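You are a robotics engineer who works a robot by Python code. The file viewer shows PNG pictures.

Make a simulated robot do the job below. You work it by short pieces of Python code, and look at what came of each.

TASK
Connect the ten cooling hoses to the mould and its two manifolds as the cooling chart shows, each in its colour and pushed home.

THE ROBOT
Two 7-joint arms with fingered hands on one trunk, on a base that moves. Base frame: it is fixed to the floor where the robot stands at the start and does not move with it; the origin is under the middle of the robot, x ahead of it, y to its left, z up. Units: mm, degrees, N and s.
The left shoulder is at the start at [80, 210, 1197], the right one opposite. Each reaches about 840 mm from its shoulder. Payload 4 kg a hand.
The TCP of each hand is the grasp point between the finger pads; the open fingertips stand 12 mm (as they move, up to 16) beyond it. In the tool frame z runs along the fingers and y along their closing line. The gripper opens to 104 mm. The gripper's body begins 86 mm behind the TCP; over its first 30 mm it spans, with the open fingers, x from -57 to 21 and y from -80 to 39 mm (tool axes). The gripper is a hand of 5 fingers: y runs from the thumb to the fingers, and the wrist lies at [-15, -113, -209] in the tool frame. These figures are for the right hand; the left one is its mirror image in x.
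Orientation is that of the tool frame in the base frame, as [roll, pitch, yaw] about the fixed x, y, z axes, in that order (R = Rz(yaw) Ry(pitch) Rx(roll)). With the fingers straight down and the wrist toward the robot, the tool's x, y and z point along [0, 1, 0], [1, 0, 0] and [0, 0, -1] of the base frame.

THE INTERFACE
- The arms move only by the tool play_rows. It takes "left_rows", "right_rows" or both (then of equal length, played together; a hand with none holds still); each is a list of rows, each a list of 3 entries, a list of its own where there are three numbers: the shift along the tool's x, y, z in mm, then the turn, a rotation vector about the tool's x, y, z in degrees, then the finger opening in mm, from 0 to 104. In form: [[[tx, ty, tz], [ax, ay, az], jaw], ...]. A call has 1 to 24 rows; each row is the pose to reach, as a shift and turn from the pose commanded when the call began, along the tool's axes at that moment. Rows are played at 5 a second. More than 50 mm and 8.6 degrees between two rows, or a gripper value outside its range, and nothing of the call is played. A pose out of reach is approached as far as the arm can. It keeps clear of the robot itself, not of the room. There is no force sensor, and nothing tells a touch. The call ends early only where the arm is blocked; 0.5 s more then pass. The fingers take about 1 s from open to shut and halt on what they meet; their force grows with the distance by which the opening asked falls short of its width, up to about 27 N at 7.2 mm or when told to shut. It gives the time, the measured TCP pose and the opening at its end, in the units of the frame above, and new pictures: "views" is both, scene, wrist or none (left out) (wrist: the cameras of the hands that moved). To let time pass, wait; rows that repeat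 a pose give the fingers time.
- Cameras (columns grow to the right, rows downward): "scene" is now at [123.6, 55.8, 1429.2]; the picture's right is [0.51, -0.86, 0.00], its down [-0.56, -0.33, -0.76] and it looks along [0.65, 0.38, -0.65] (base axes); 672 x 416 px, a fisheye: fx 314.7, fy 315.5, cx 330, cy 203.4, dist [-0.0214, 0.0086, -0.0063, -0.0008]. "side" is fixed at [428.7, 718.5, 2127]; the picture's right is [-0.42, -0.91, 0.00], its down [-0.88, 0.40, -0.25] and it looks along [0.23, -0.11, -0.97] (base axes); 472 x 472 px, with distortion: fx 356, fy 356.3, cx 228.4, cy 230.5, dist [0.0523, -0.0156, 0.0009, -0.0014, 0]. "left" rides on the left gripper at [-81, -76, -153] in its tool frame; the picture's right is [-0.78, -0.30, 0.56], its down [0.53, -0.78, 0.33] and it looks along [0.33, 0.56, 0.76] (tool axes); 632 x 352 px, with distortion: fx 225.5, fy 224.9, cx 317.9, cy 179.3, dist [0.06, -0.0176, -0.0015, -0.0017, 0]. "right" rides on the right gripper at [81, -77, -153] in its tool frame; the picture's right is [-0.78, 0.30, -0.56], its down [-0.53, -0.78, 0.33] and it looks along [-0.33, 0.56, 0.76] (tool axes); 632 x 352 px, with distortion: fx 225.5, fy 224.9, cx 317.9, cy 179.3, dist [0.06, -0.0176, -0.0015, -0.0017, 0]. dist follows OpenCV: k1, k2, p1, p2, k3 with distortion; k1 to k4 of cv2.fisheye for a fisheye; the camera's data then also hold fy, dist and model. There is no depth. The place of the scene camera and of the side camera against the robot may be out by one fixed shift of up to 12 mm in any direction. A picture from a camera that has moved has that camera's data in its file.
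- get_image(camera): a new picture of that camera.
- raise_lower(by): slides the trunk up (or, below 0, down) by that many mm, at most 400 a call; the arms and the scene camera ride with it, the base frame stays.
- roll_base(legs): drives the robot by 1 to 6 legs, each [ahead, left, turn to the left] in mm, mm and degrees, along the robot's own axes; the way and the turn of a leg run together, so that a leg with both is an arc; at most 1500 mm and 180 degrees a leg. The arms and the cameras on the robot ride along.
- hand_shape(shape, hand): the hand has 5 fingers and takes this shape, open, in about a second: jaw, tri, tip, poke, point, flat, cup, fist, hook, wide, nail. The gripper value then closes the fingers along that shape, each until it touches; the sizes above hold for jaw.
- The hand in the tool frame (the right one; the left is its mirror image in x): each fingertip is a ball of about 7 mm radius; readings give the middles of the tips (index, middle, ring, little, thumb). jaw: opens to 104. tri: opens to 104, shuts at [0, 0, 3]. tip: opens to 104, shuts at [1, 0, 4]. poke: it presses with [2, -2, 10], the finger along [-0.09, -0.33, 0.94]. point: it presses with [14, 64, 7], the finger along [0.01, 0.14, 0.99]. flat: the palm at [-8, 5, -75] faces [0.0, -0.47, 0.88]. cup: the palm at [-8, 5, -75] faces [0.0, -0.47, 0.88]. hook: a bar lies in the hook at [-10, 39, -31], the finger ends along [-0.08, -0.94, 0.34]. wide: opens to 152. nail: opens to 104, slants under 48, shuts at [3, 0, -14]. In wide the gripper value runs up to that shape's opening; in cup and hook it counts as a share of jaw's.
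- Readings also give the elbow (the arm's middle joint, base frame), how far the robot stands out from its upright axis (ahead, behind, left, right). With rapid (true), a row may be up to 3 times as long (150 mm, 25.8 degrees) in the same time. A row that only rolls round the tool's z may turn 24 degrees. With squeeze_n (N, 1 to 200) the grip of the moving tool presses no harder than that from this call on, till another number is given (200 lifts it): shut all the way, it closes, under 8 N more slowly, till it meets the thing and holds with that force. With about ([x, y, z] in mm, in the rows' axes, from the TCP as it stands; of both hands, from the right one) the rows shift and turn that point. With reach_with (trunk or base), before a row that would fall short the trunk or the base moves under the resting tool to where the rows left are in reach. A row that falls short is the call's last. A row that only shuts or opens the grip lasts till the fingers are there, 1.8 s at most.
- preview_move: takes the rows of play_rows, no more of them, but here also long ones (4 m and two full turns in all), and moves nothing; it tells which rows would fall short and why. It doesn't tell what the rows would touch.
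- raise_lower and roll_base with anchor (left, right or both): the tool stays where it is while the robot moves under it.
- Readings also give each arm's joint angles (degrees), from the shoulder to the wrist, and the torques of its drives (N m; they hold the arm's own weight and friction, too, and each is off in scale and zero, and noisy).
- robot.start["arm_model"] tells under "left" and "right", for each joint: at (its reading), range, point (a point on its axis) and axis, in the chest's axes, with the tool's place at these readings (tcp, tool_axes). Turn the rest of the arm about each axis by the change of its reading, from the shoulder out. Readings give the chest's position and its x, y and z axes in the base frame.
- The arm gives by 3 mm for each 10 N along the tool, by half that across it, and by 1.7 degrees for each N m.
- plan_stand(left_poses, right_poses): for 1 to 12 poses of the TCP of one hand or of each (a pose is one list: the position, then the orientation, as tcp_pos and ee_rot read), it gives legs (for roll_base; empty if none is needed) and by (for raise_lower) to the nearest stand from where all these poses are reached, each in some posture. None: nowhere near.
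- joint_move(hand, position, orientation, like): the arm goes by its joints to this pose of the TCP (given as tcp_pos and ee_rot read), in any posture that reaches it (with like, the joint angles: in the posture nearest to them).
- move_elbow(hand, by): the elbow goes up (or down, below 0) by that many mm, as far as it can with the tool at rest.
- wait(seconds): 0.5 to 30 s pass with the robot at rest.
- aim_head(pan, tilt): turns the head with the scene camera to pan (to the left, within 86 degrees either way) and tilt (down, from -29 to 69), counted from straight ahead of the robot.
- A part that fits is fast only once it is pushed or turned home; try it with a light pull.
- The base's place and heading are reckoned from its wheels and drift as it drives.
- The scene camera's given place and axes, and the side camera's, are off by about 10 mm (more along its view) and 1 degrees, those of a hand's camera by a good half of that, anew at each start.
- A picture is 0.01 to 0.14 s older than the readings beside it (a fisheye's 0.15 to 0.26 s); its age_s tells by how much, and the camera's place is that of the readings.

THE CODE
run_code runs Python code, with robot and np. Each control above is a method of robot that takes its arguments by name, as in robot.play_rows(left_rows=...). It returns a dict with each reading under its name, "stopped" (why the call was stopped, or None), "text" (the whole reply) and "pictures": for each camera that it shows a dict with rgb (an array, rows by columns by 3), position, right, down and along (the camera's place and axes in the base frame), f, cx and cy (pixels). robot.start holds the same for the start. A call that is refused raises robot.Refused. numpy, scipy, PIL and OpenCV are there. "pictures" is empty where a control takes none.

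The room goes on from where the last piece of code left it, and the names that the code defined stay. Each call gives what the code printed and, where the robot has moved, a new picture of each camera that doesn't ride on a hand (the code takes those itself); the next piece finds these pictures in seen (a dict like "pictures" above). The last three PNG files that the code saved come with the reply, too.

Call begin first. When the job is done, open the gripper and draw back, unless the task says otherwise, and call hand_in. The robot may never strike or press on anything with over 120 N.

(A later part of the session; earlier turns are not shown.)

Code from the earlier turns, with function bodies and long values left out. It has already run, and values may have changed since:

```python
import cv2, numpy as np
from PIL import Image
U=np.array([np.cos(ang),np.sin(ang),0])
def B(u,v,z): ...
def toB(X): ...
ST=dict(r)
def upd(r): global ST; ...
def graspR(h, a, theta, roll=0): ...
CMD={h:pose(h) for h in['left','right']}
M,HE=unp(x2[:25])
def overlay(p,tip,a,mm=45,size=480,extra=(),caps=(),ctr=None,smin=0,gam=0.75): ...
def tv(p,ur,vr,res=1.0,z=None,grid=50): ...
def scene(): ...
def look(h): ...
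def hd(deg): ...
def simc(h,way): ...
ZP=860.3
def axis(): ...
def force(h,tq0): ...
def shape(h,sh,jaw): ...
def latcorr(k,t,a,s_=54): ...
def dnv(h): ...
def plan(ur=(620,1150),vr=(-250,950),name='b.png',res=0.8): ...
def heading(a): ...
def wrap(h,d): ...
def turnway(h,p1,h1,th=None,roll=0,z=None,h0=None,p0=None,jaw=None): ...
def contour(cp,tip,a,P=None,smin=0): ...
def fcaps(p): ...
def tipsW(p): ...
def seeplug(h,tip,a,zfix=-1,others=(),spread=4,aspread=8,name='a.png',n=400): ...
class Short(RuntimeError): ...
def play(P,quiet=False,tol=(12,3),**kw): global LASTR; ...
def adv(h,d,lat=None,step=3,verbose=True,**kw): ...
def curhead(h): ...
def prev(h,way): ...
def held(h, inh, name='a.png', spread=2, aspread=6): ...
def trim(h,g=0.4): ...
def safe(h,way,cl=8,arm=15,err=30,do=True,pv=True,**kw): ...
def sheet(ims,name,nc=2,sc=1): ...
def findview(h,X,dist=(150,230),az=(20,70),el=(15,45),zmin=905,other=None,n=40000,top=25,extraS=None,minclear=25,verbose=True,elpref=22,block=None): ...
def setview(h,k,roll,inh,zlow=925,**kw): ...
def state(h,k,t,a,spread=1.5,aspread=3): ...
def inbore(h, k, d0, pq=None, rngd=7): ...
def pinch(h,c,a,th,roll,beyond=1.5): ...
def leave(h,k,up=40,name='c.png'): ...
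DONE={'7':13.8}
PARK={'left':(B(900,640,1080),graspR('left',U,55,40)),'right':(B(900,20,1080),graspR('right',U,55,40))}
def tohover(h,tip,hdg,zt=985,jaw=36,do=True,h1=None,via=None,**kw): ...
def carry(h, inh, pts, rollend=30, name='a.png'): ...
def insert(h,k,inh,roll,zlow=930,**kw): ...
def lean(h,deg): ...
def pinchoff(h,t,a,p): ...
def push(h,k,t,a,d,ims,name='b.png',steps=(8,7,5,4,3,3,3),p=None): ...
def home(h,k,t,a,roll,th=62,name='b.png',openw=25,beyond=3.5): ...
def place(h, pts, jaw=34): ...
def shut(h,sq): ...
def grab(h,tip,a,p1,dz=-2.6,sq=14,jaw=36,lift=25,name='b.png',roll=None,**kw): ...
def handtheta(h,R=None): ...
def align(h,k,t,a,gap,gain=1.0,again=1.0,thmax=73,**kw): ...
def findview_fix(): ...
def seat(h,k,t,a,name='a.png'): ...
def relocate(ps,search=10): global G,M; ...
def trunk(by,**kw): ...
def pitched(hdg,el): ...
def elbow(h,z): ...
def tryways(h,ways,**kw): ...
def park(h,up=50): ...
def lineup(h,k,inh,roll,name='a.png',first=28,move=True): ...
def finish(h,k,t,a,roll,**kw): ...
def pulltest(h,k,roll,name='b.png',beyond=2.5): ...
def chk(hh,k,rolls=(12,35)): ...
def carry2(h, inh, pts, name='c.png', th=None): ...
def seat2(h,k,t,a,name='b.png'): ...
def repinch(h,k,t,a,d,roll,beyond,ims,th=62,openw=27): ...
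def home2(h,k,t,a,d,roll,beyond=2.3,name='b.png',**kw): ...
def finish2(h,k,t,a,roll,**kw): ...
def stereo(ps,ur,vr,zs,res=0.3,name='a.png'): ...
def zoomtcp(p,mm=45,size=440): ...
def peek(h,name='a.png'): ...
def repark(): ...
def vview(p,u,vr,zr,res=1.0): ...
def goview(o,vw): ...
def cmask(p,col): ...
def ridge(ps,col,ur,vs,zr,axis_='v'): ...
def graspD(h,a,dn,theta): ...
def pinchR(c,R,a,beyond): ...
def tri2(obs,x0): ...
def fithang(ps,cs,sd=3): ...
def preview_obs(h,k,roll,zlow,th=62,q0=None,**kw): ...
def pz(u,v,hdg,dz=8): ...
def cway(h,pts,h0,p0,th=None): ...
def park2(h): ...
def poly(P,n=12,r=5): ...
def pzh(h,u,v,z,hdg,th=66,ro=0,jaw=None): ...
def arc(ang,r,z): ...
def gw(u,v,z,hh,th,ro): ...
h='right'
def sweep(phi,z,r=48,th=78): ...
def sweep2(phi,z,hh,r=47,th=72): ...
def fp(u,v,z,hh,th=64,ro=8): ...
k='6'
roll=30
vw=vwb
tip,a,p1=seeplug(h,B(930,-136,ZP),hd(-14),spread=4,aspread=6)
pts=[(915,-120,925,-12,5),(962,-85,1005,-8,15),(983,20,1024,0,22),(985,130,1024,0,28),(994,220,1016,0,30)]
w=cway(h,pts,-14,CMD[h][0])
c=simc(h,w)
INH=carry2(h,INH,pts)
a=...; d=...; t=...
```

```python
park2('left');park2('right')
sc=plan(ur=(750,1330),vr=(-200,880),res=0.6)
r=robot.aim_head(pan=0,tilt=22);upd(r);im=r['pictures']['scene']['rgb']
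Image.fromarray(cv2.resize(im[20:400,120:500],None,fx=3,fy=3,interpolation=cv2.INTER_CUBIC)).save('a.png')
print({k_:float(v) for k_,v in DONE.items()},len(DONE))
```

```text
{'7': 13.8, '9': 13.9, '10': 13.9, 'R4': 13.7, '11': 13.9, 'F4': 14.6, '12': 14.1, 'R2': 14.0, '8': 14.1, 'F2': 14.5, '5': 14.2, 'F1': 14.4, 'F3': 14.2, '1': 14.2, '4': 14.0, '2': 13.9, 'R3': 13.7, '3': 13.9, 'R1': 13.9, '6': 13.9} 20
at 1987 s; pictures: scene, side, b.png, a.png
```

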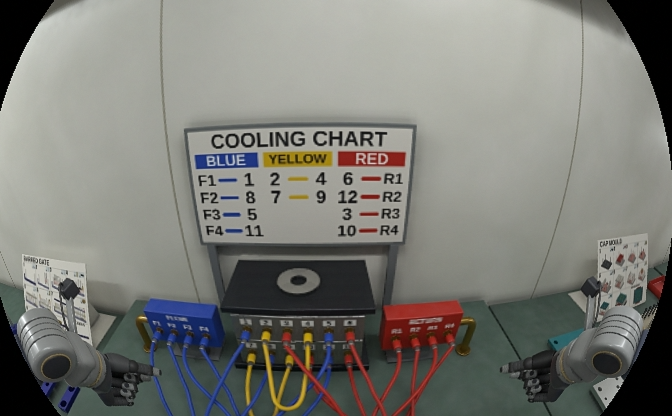

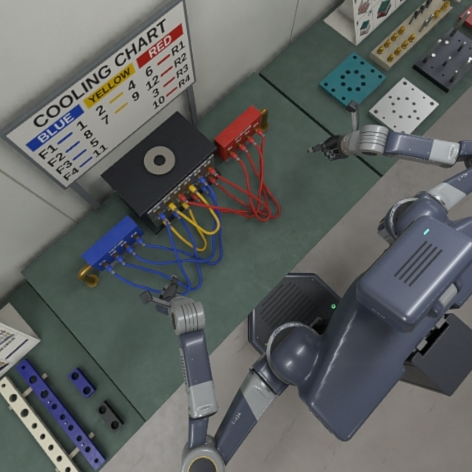

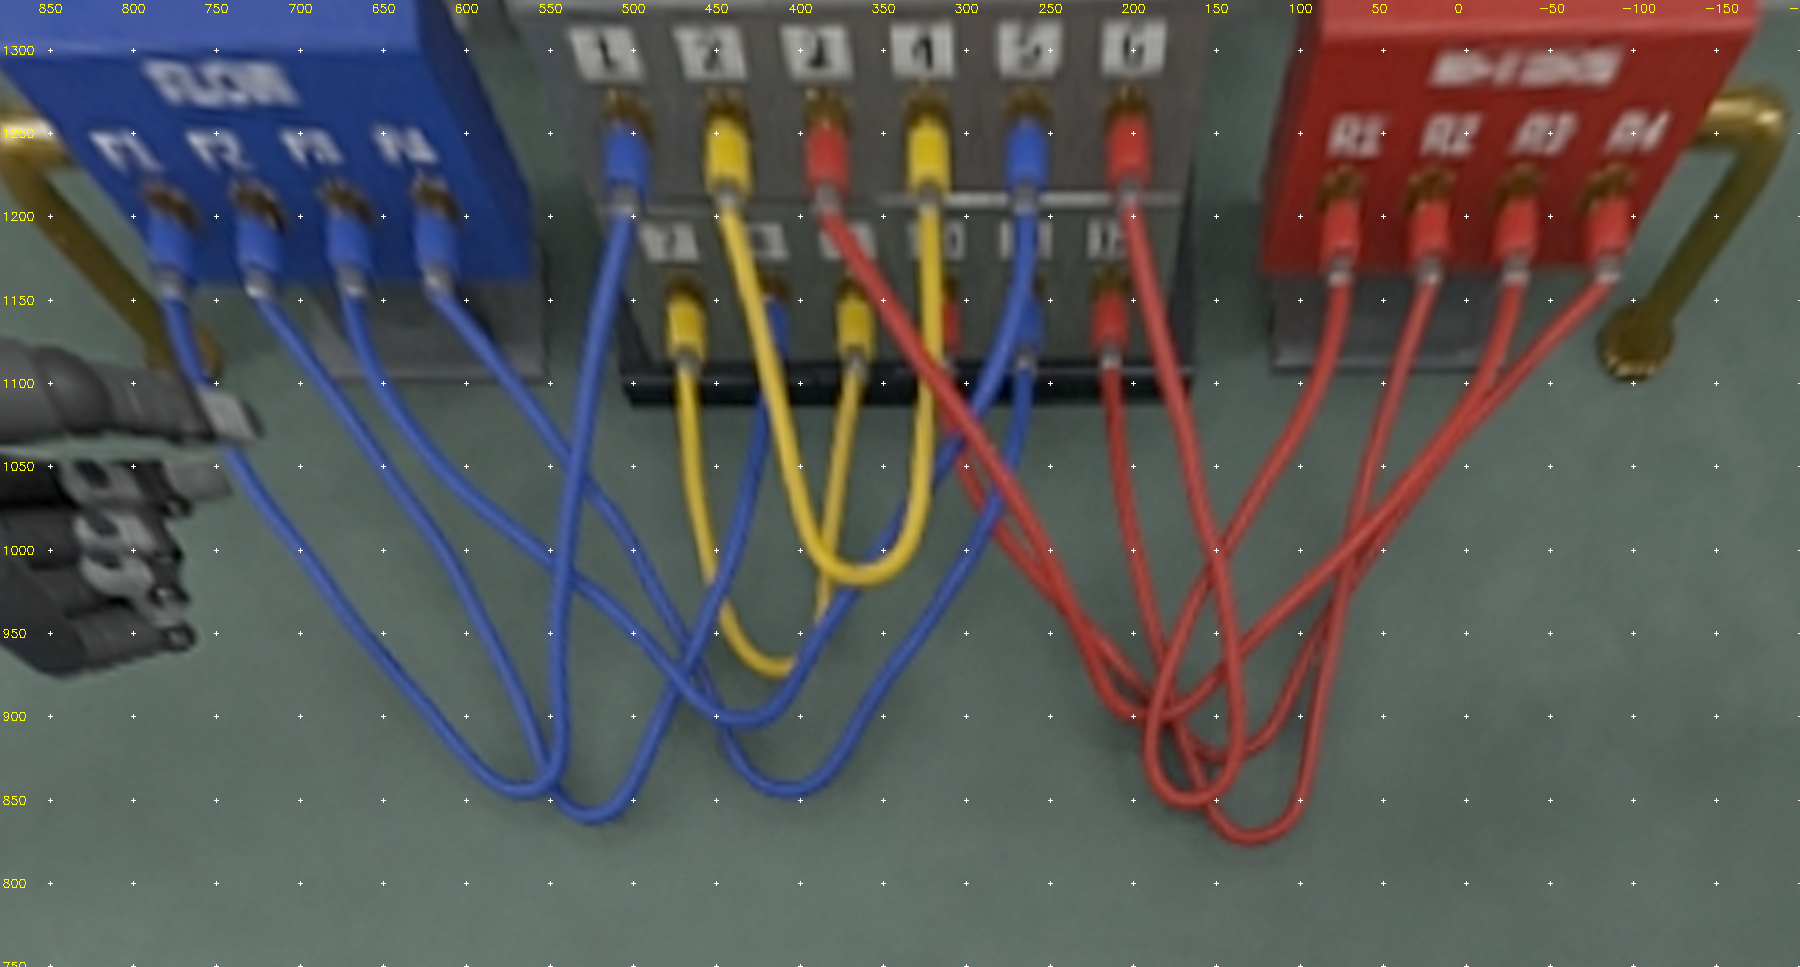

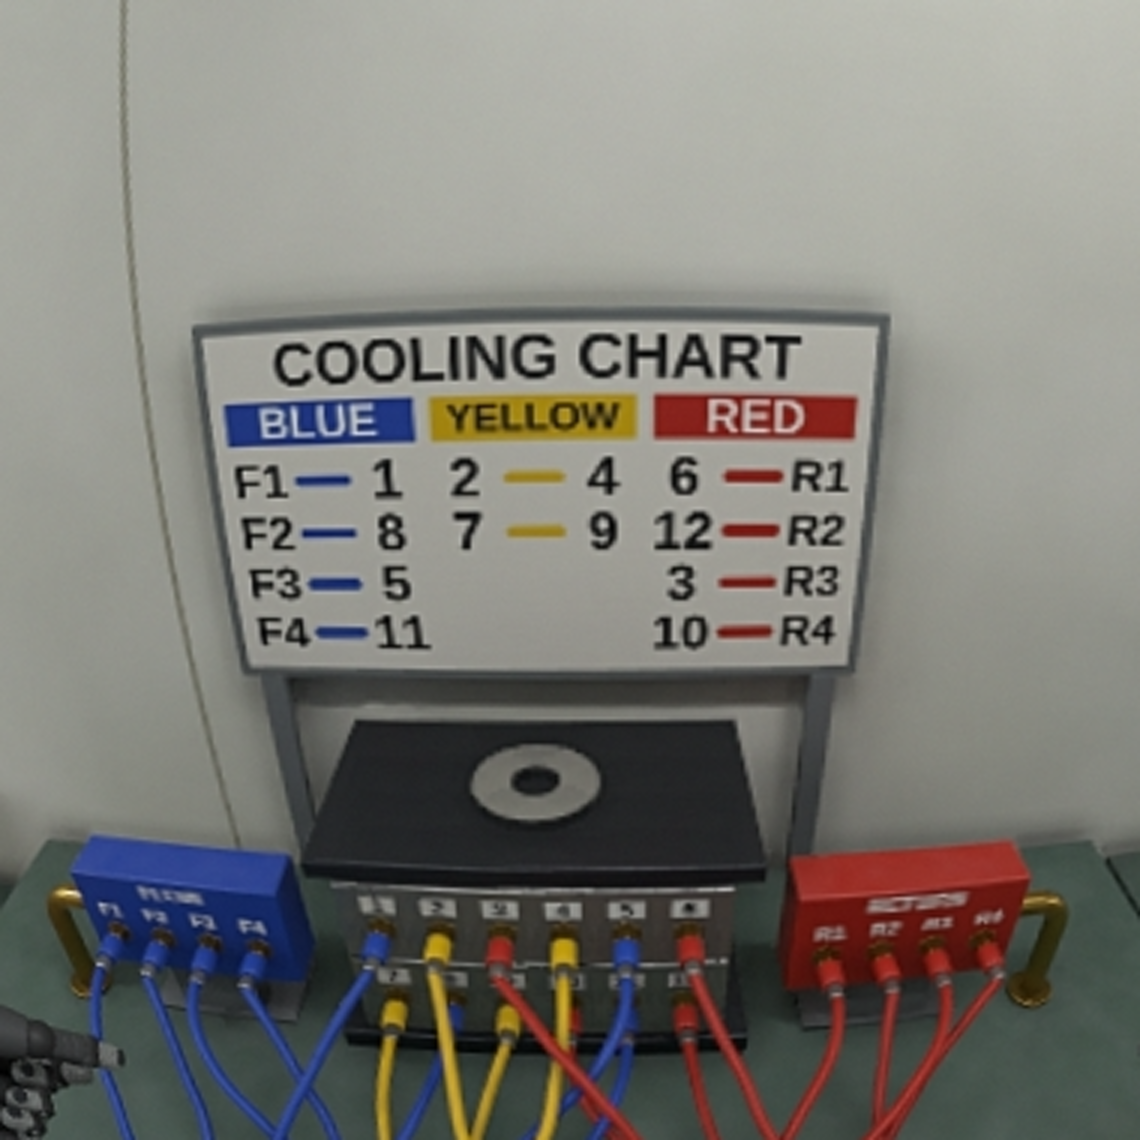

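```python
upd(robot.aim_head(pan=0,tilt=52))
def faceview(p,vr,z,ur=(1020,1115),res=0.2):
    return tv(p,ur,vr,res,z=z,grid=1000)
ims=[]
safe('right',[(B(960,20,1075),graspR('right',U,58,20),None),(B(1020,20,1060),graspR('right',U,58,20),None)],cl=15,step=35,quiet=True)
safe('left',[(B(960,640,1075),graspR('left',U,58,20),None),(B(1015,660,1060),graspR('left',U,58,20),None)],cl=15,step=35,quiet=True)
pr=look('right');pl=look('left');print(len(pr['ob']),len(pl['ob']))
def marks(p,keys,ims):
    for kk in keys:
        A=axis();ims.append(overlay(p,M[kk]+A*14,A,mm=40,size=236,ctr=M[kk]-A*22,smin=15.5))
        cv2.putText(ims[-1],kk,(150,24),0,0.8,(255,255,255),2)
ims=[];marks(pl,['F1','F2','F3','F4'],ims);marks(pr,['R1','R2','R3','R4'],ims)
park2('left')
safe('right',[(B(985,130,1085),graspR('right',U,58,20),None),(B(990,250,1085),graspR('right',U,58,20),None)],cl=15,step=35,quiet=True)
pm1=look('right');marks(pm1,['4','5','6','10','11','12'],ims)
safe('right',[(B(990,375,1085),graspR('right',U,58,20),None)],cl=15,step=35,quiet=True)
pm2=look('right');marks(pm2,['1','2','3','7','8','9'],ims)
sheet(ims,'a.png',7)
Image.fromarray(np.vstack([np.hstack([pl['rgb'],pr['rgb']]),np.hstack([pm2['rgb'],pm1['rgb']])])).resize((1896,1056)).save('b.png')
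```

```text
4 4
at 1998 s; pictures: scene, side, a.png, b.png
```

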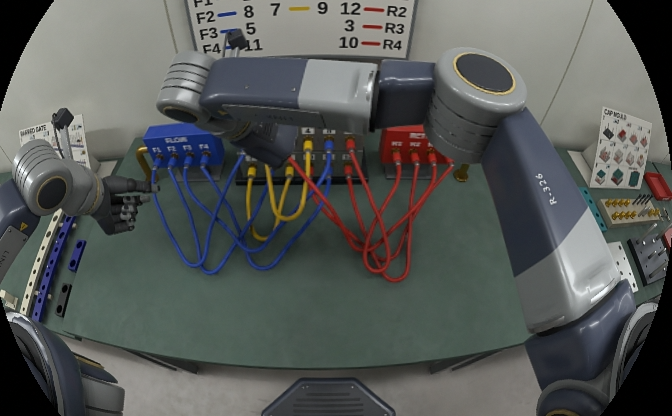

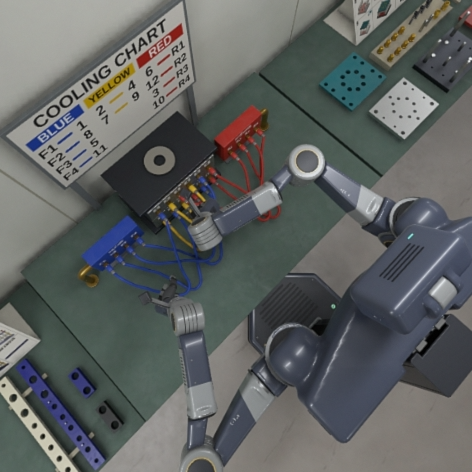

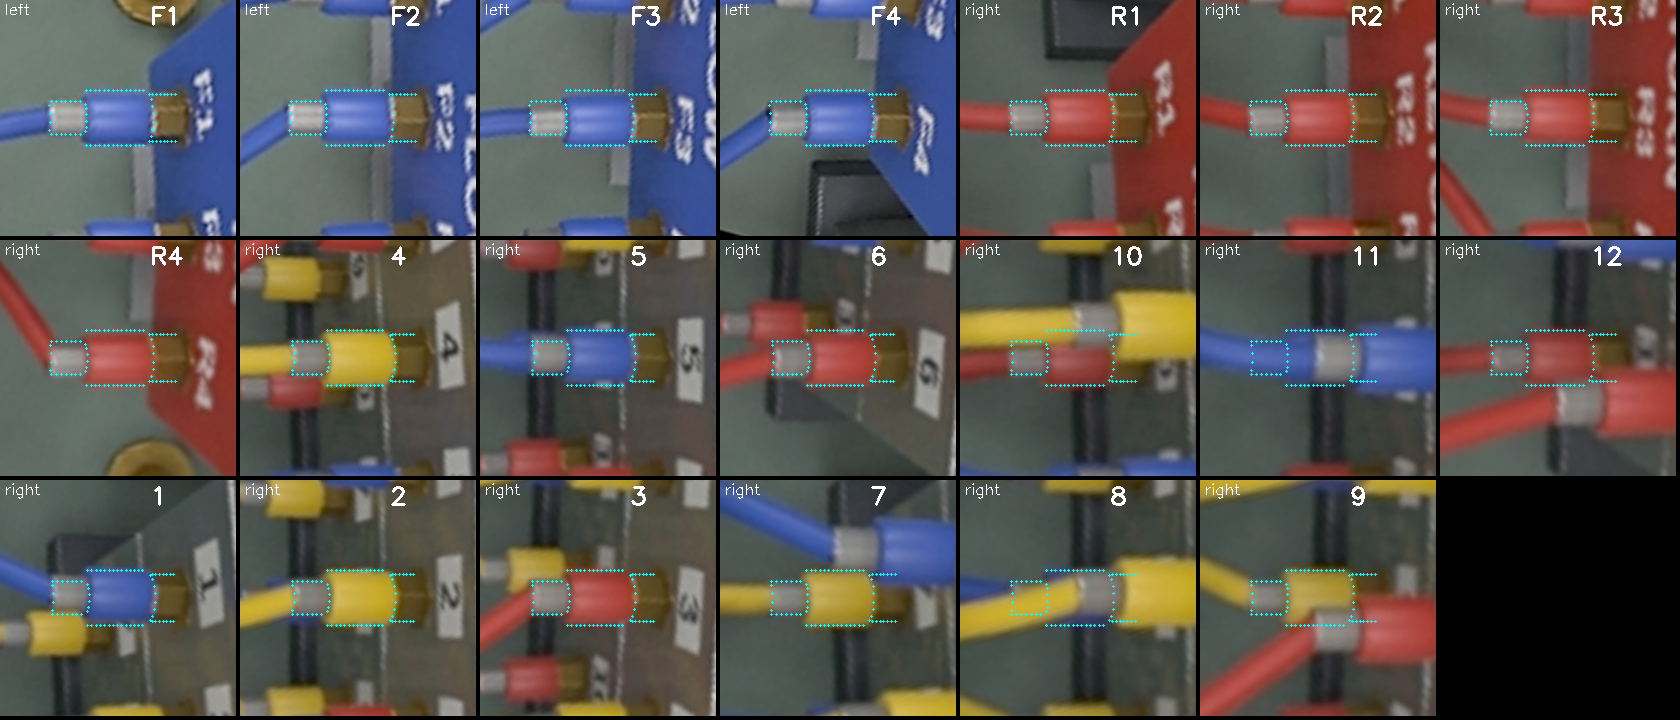

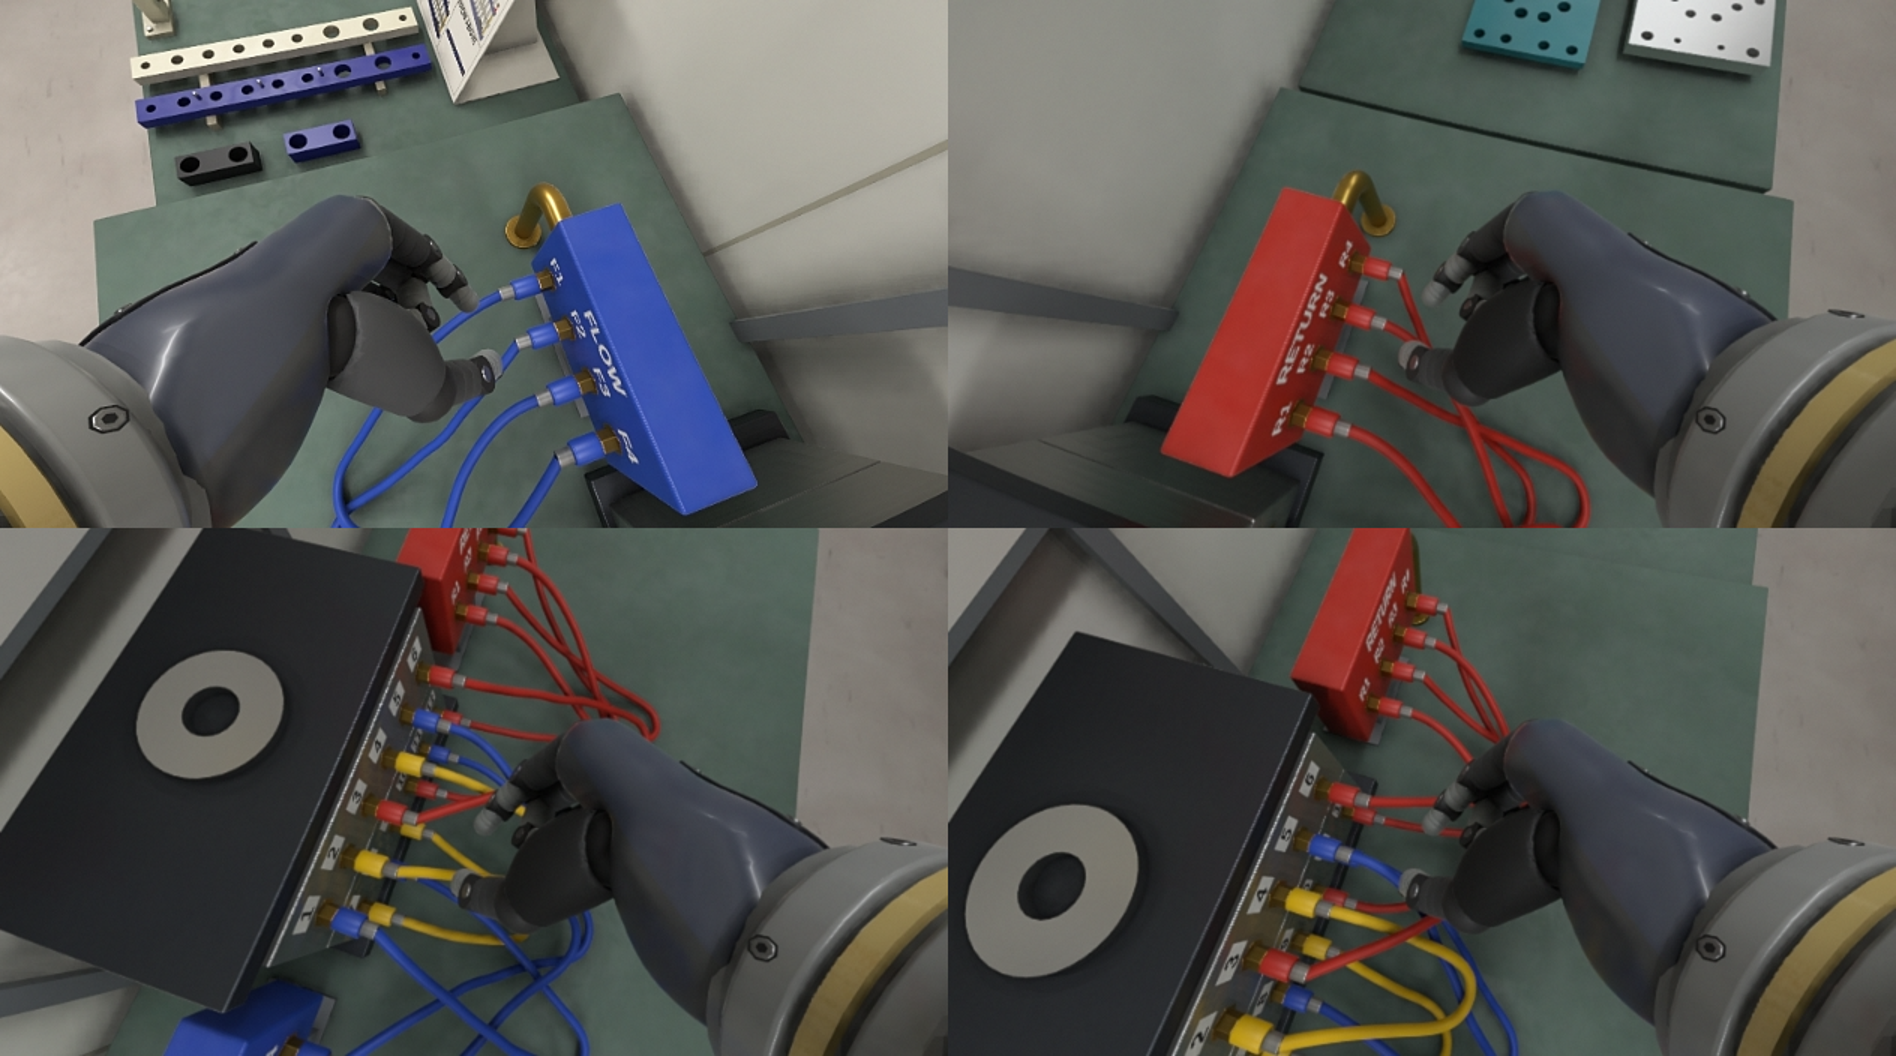

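```python
ims=[];marks(pm1,['7','8','9'],ims);marks(pm2,['10','11','12'],ims);sheet(ims,'a.png',6)
safe('right',[(B(940,200,1090),graspR('right',U,58,25),None),(*PARK['right'],None)],cl=15,step=35,quiet=True)
for h_ in('left','right'):
    m=1 if h_=='left' else -1
    safe(h_,[(PARK[h_][0]+B(-70,25*m,30),PARK[h_][1],70)],cl=15,step=30,quiet=True)
upd(robot.wait(seconds=5))
print(toB(CMD['left'][0]),toB(CMD['right'][0]),ST['left_gripper_width'],ST['right_gripper_width'])
sc=scene();Image.fromarray(cv2.resize(sc['rgb'][50:320,110:510],None,fx=4,fy=4,interpolation=cv2.INTER_CUBIC)).save('b.png')
s0=robot.start['pictures']['side']['rgb'];s1=robot.get_image(camera='side')['pictures']['side']['rgb']
Image.fromarray(np.hstack([cv2.resize(x,None,fx=2,fy=2,interpolation=cv2.INTER_CUBIC) for x in(s0,s1)])).save('c.png')
```

```text
[ 809.2  599.8 1110.3] [ 808.2  -70.6 1109.4] 67.1 73.1
at 2009 s; pictures: scene, side, a.png, b.png, c.png
```

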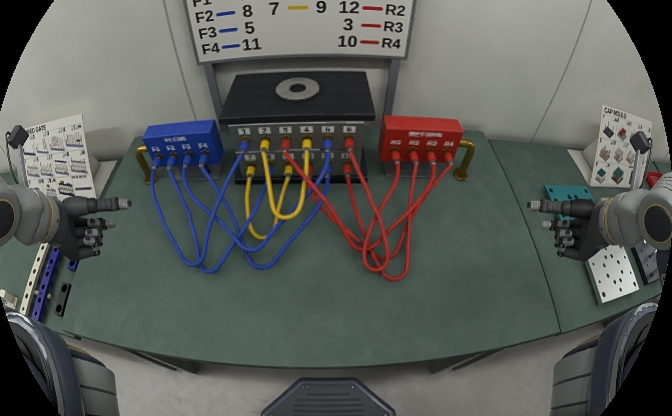

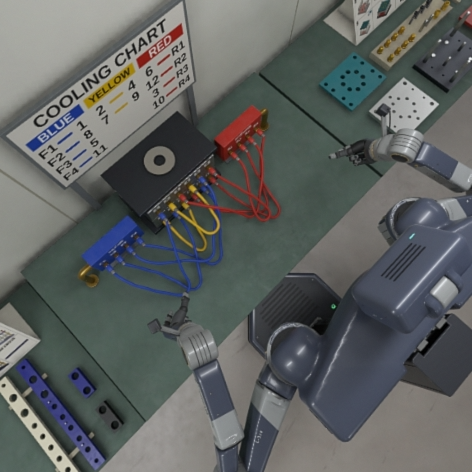

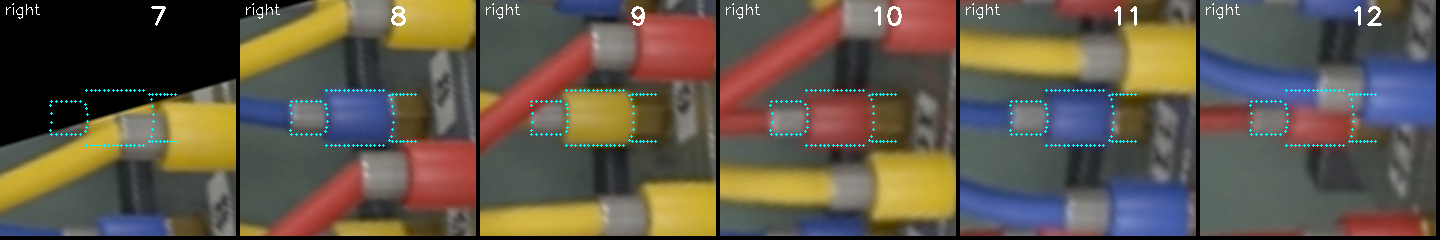

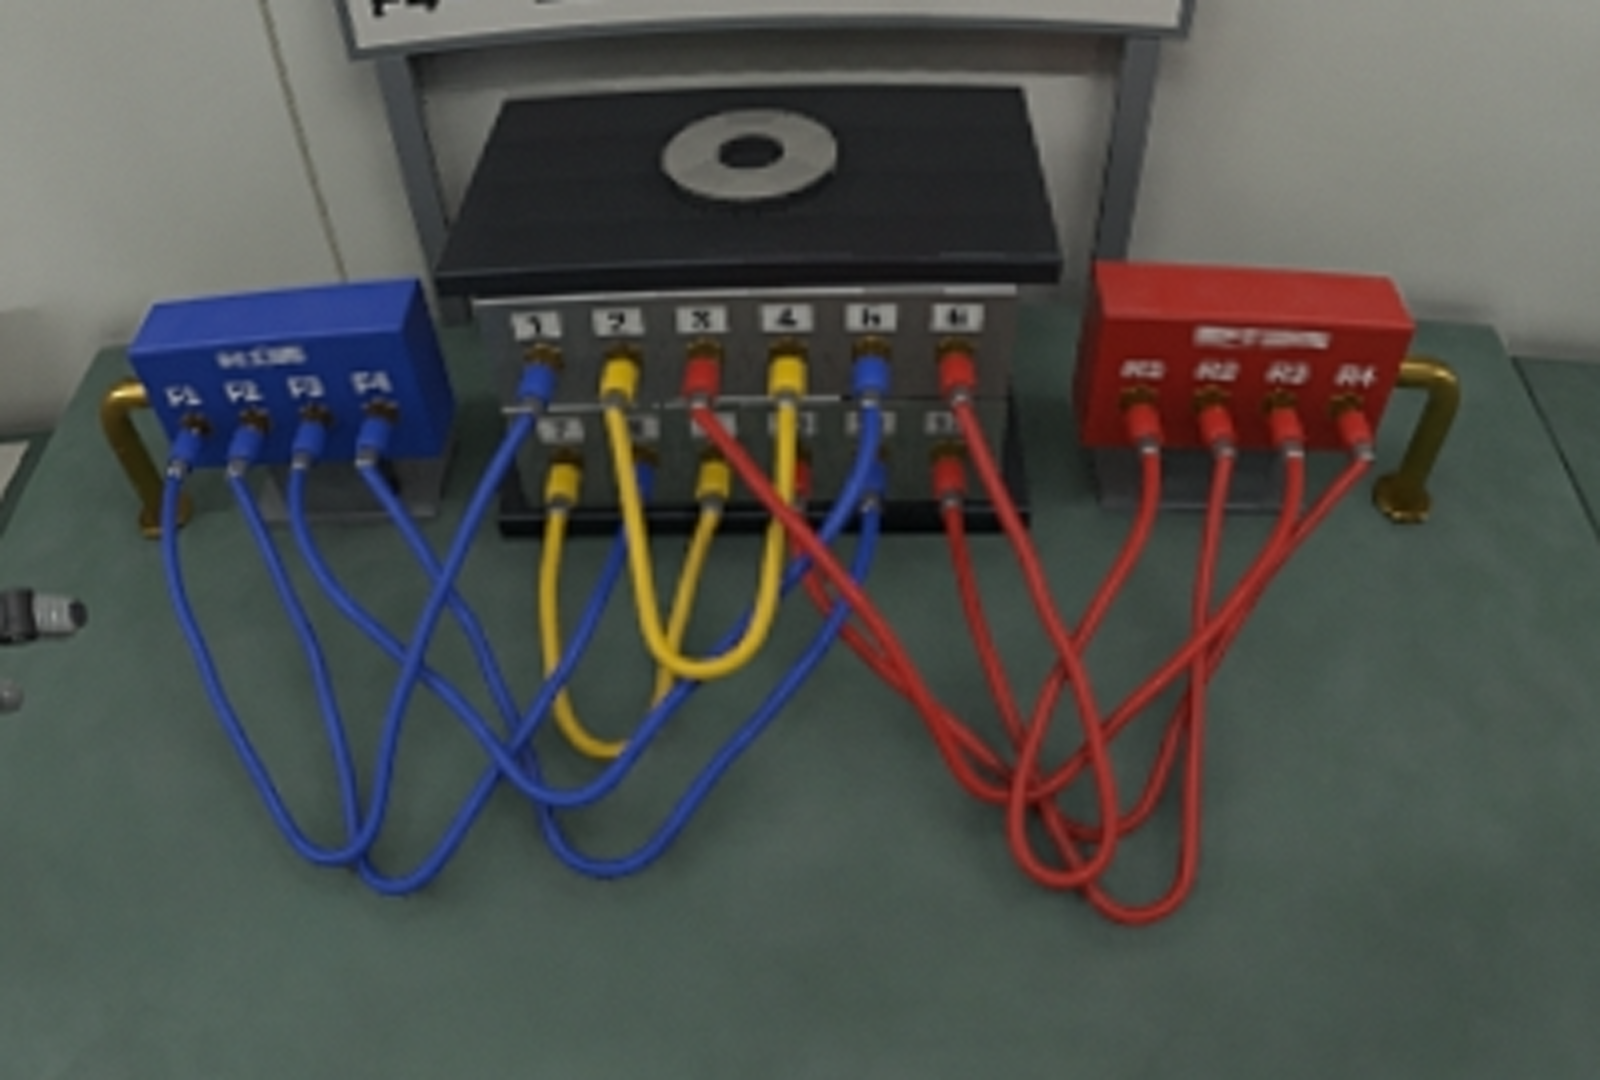

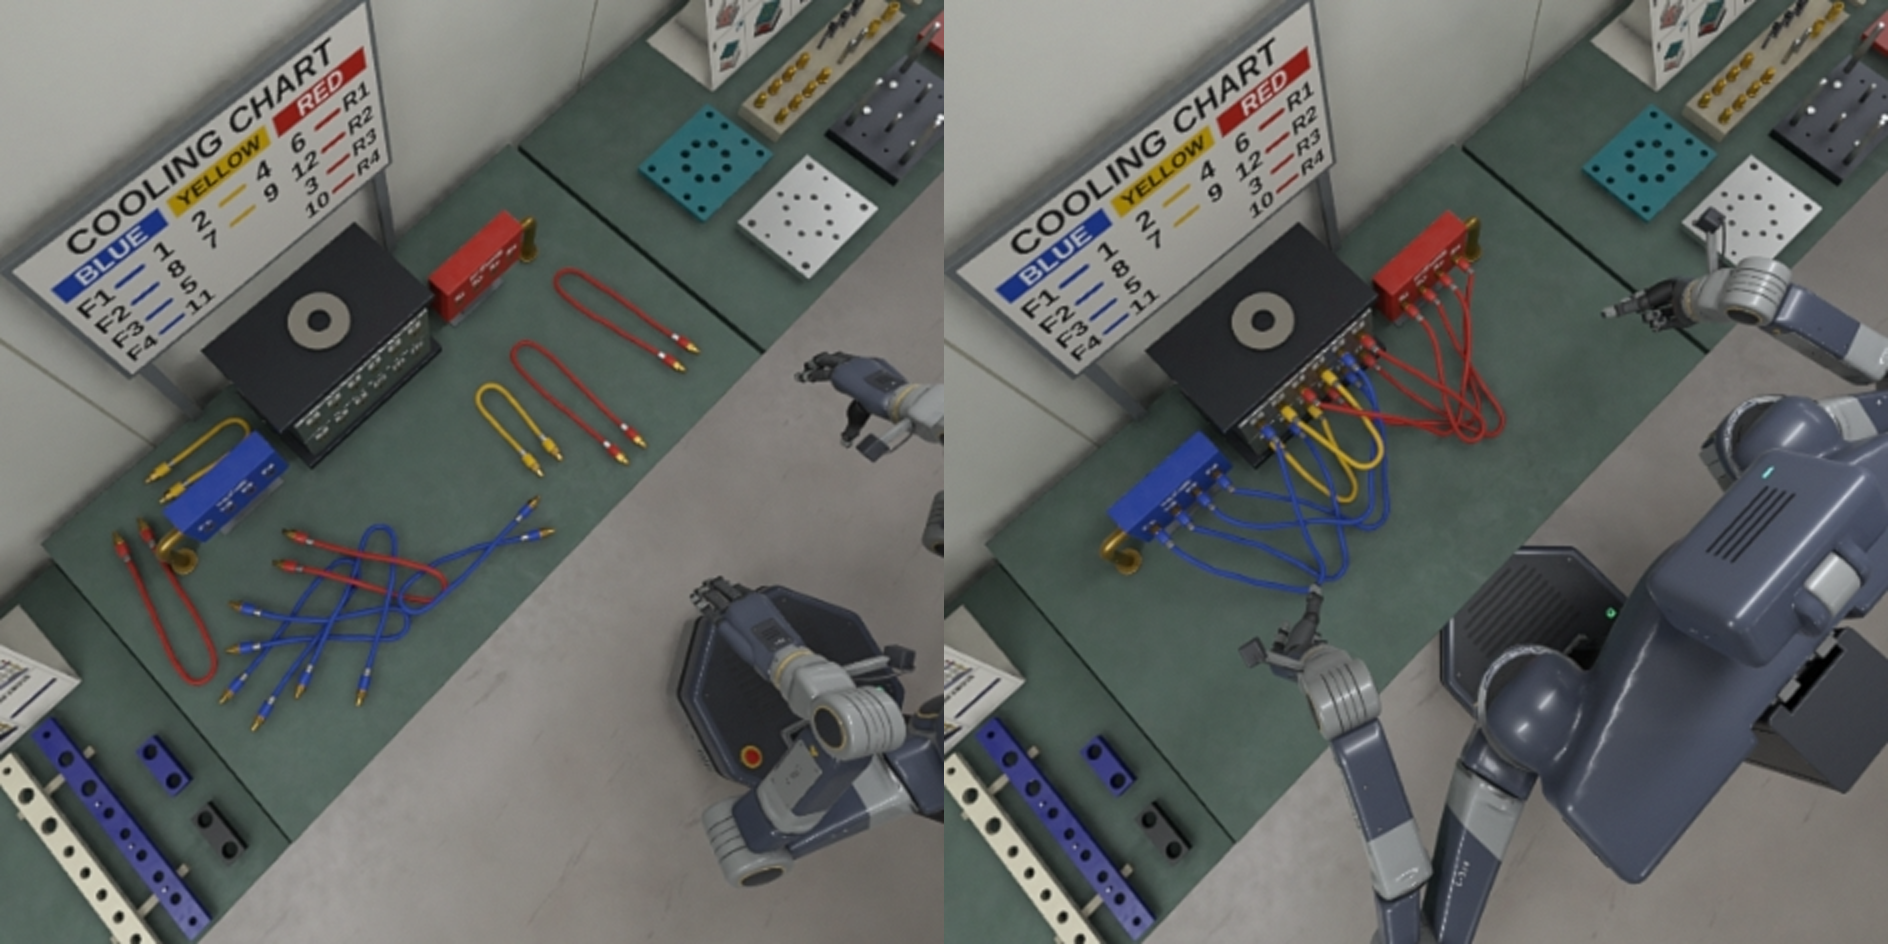

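Request:
hand_in()

```text
Handed in.
```

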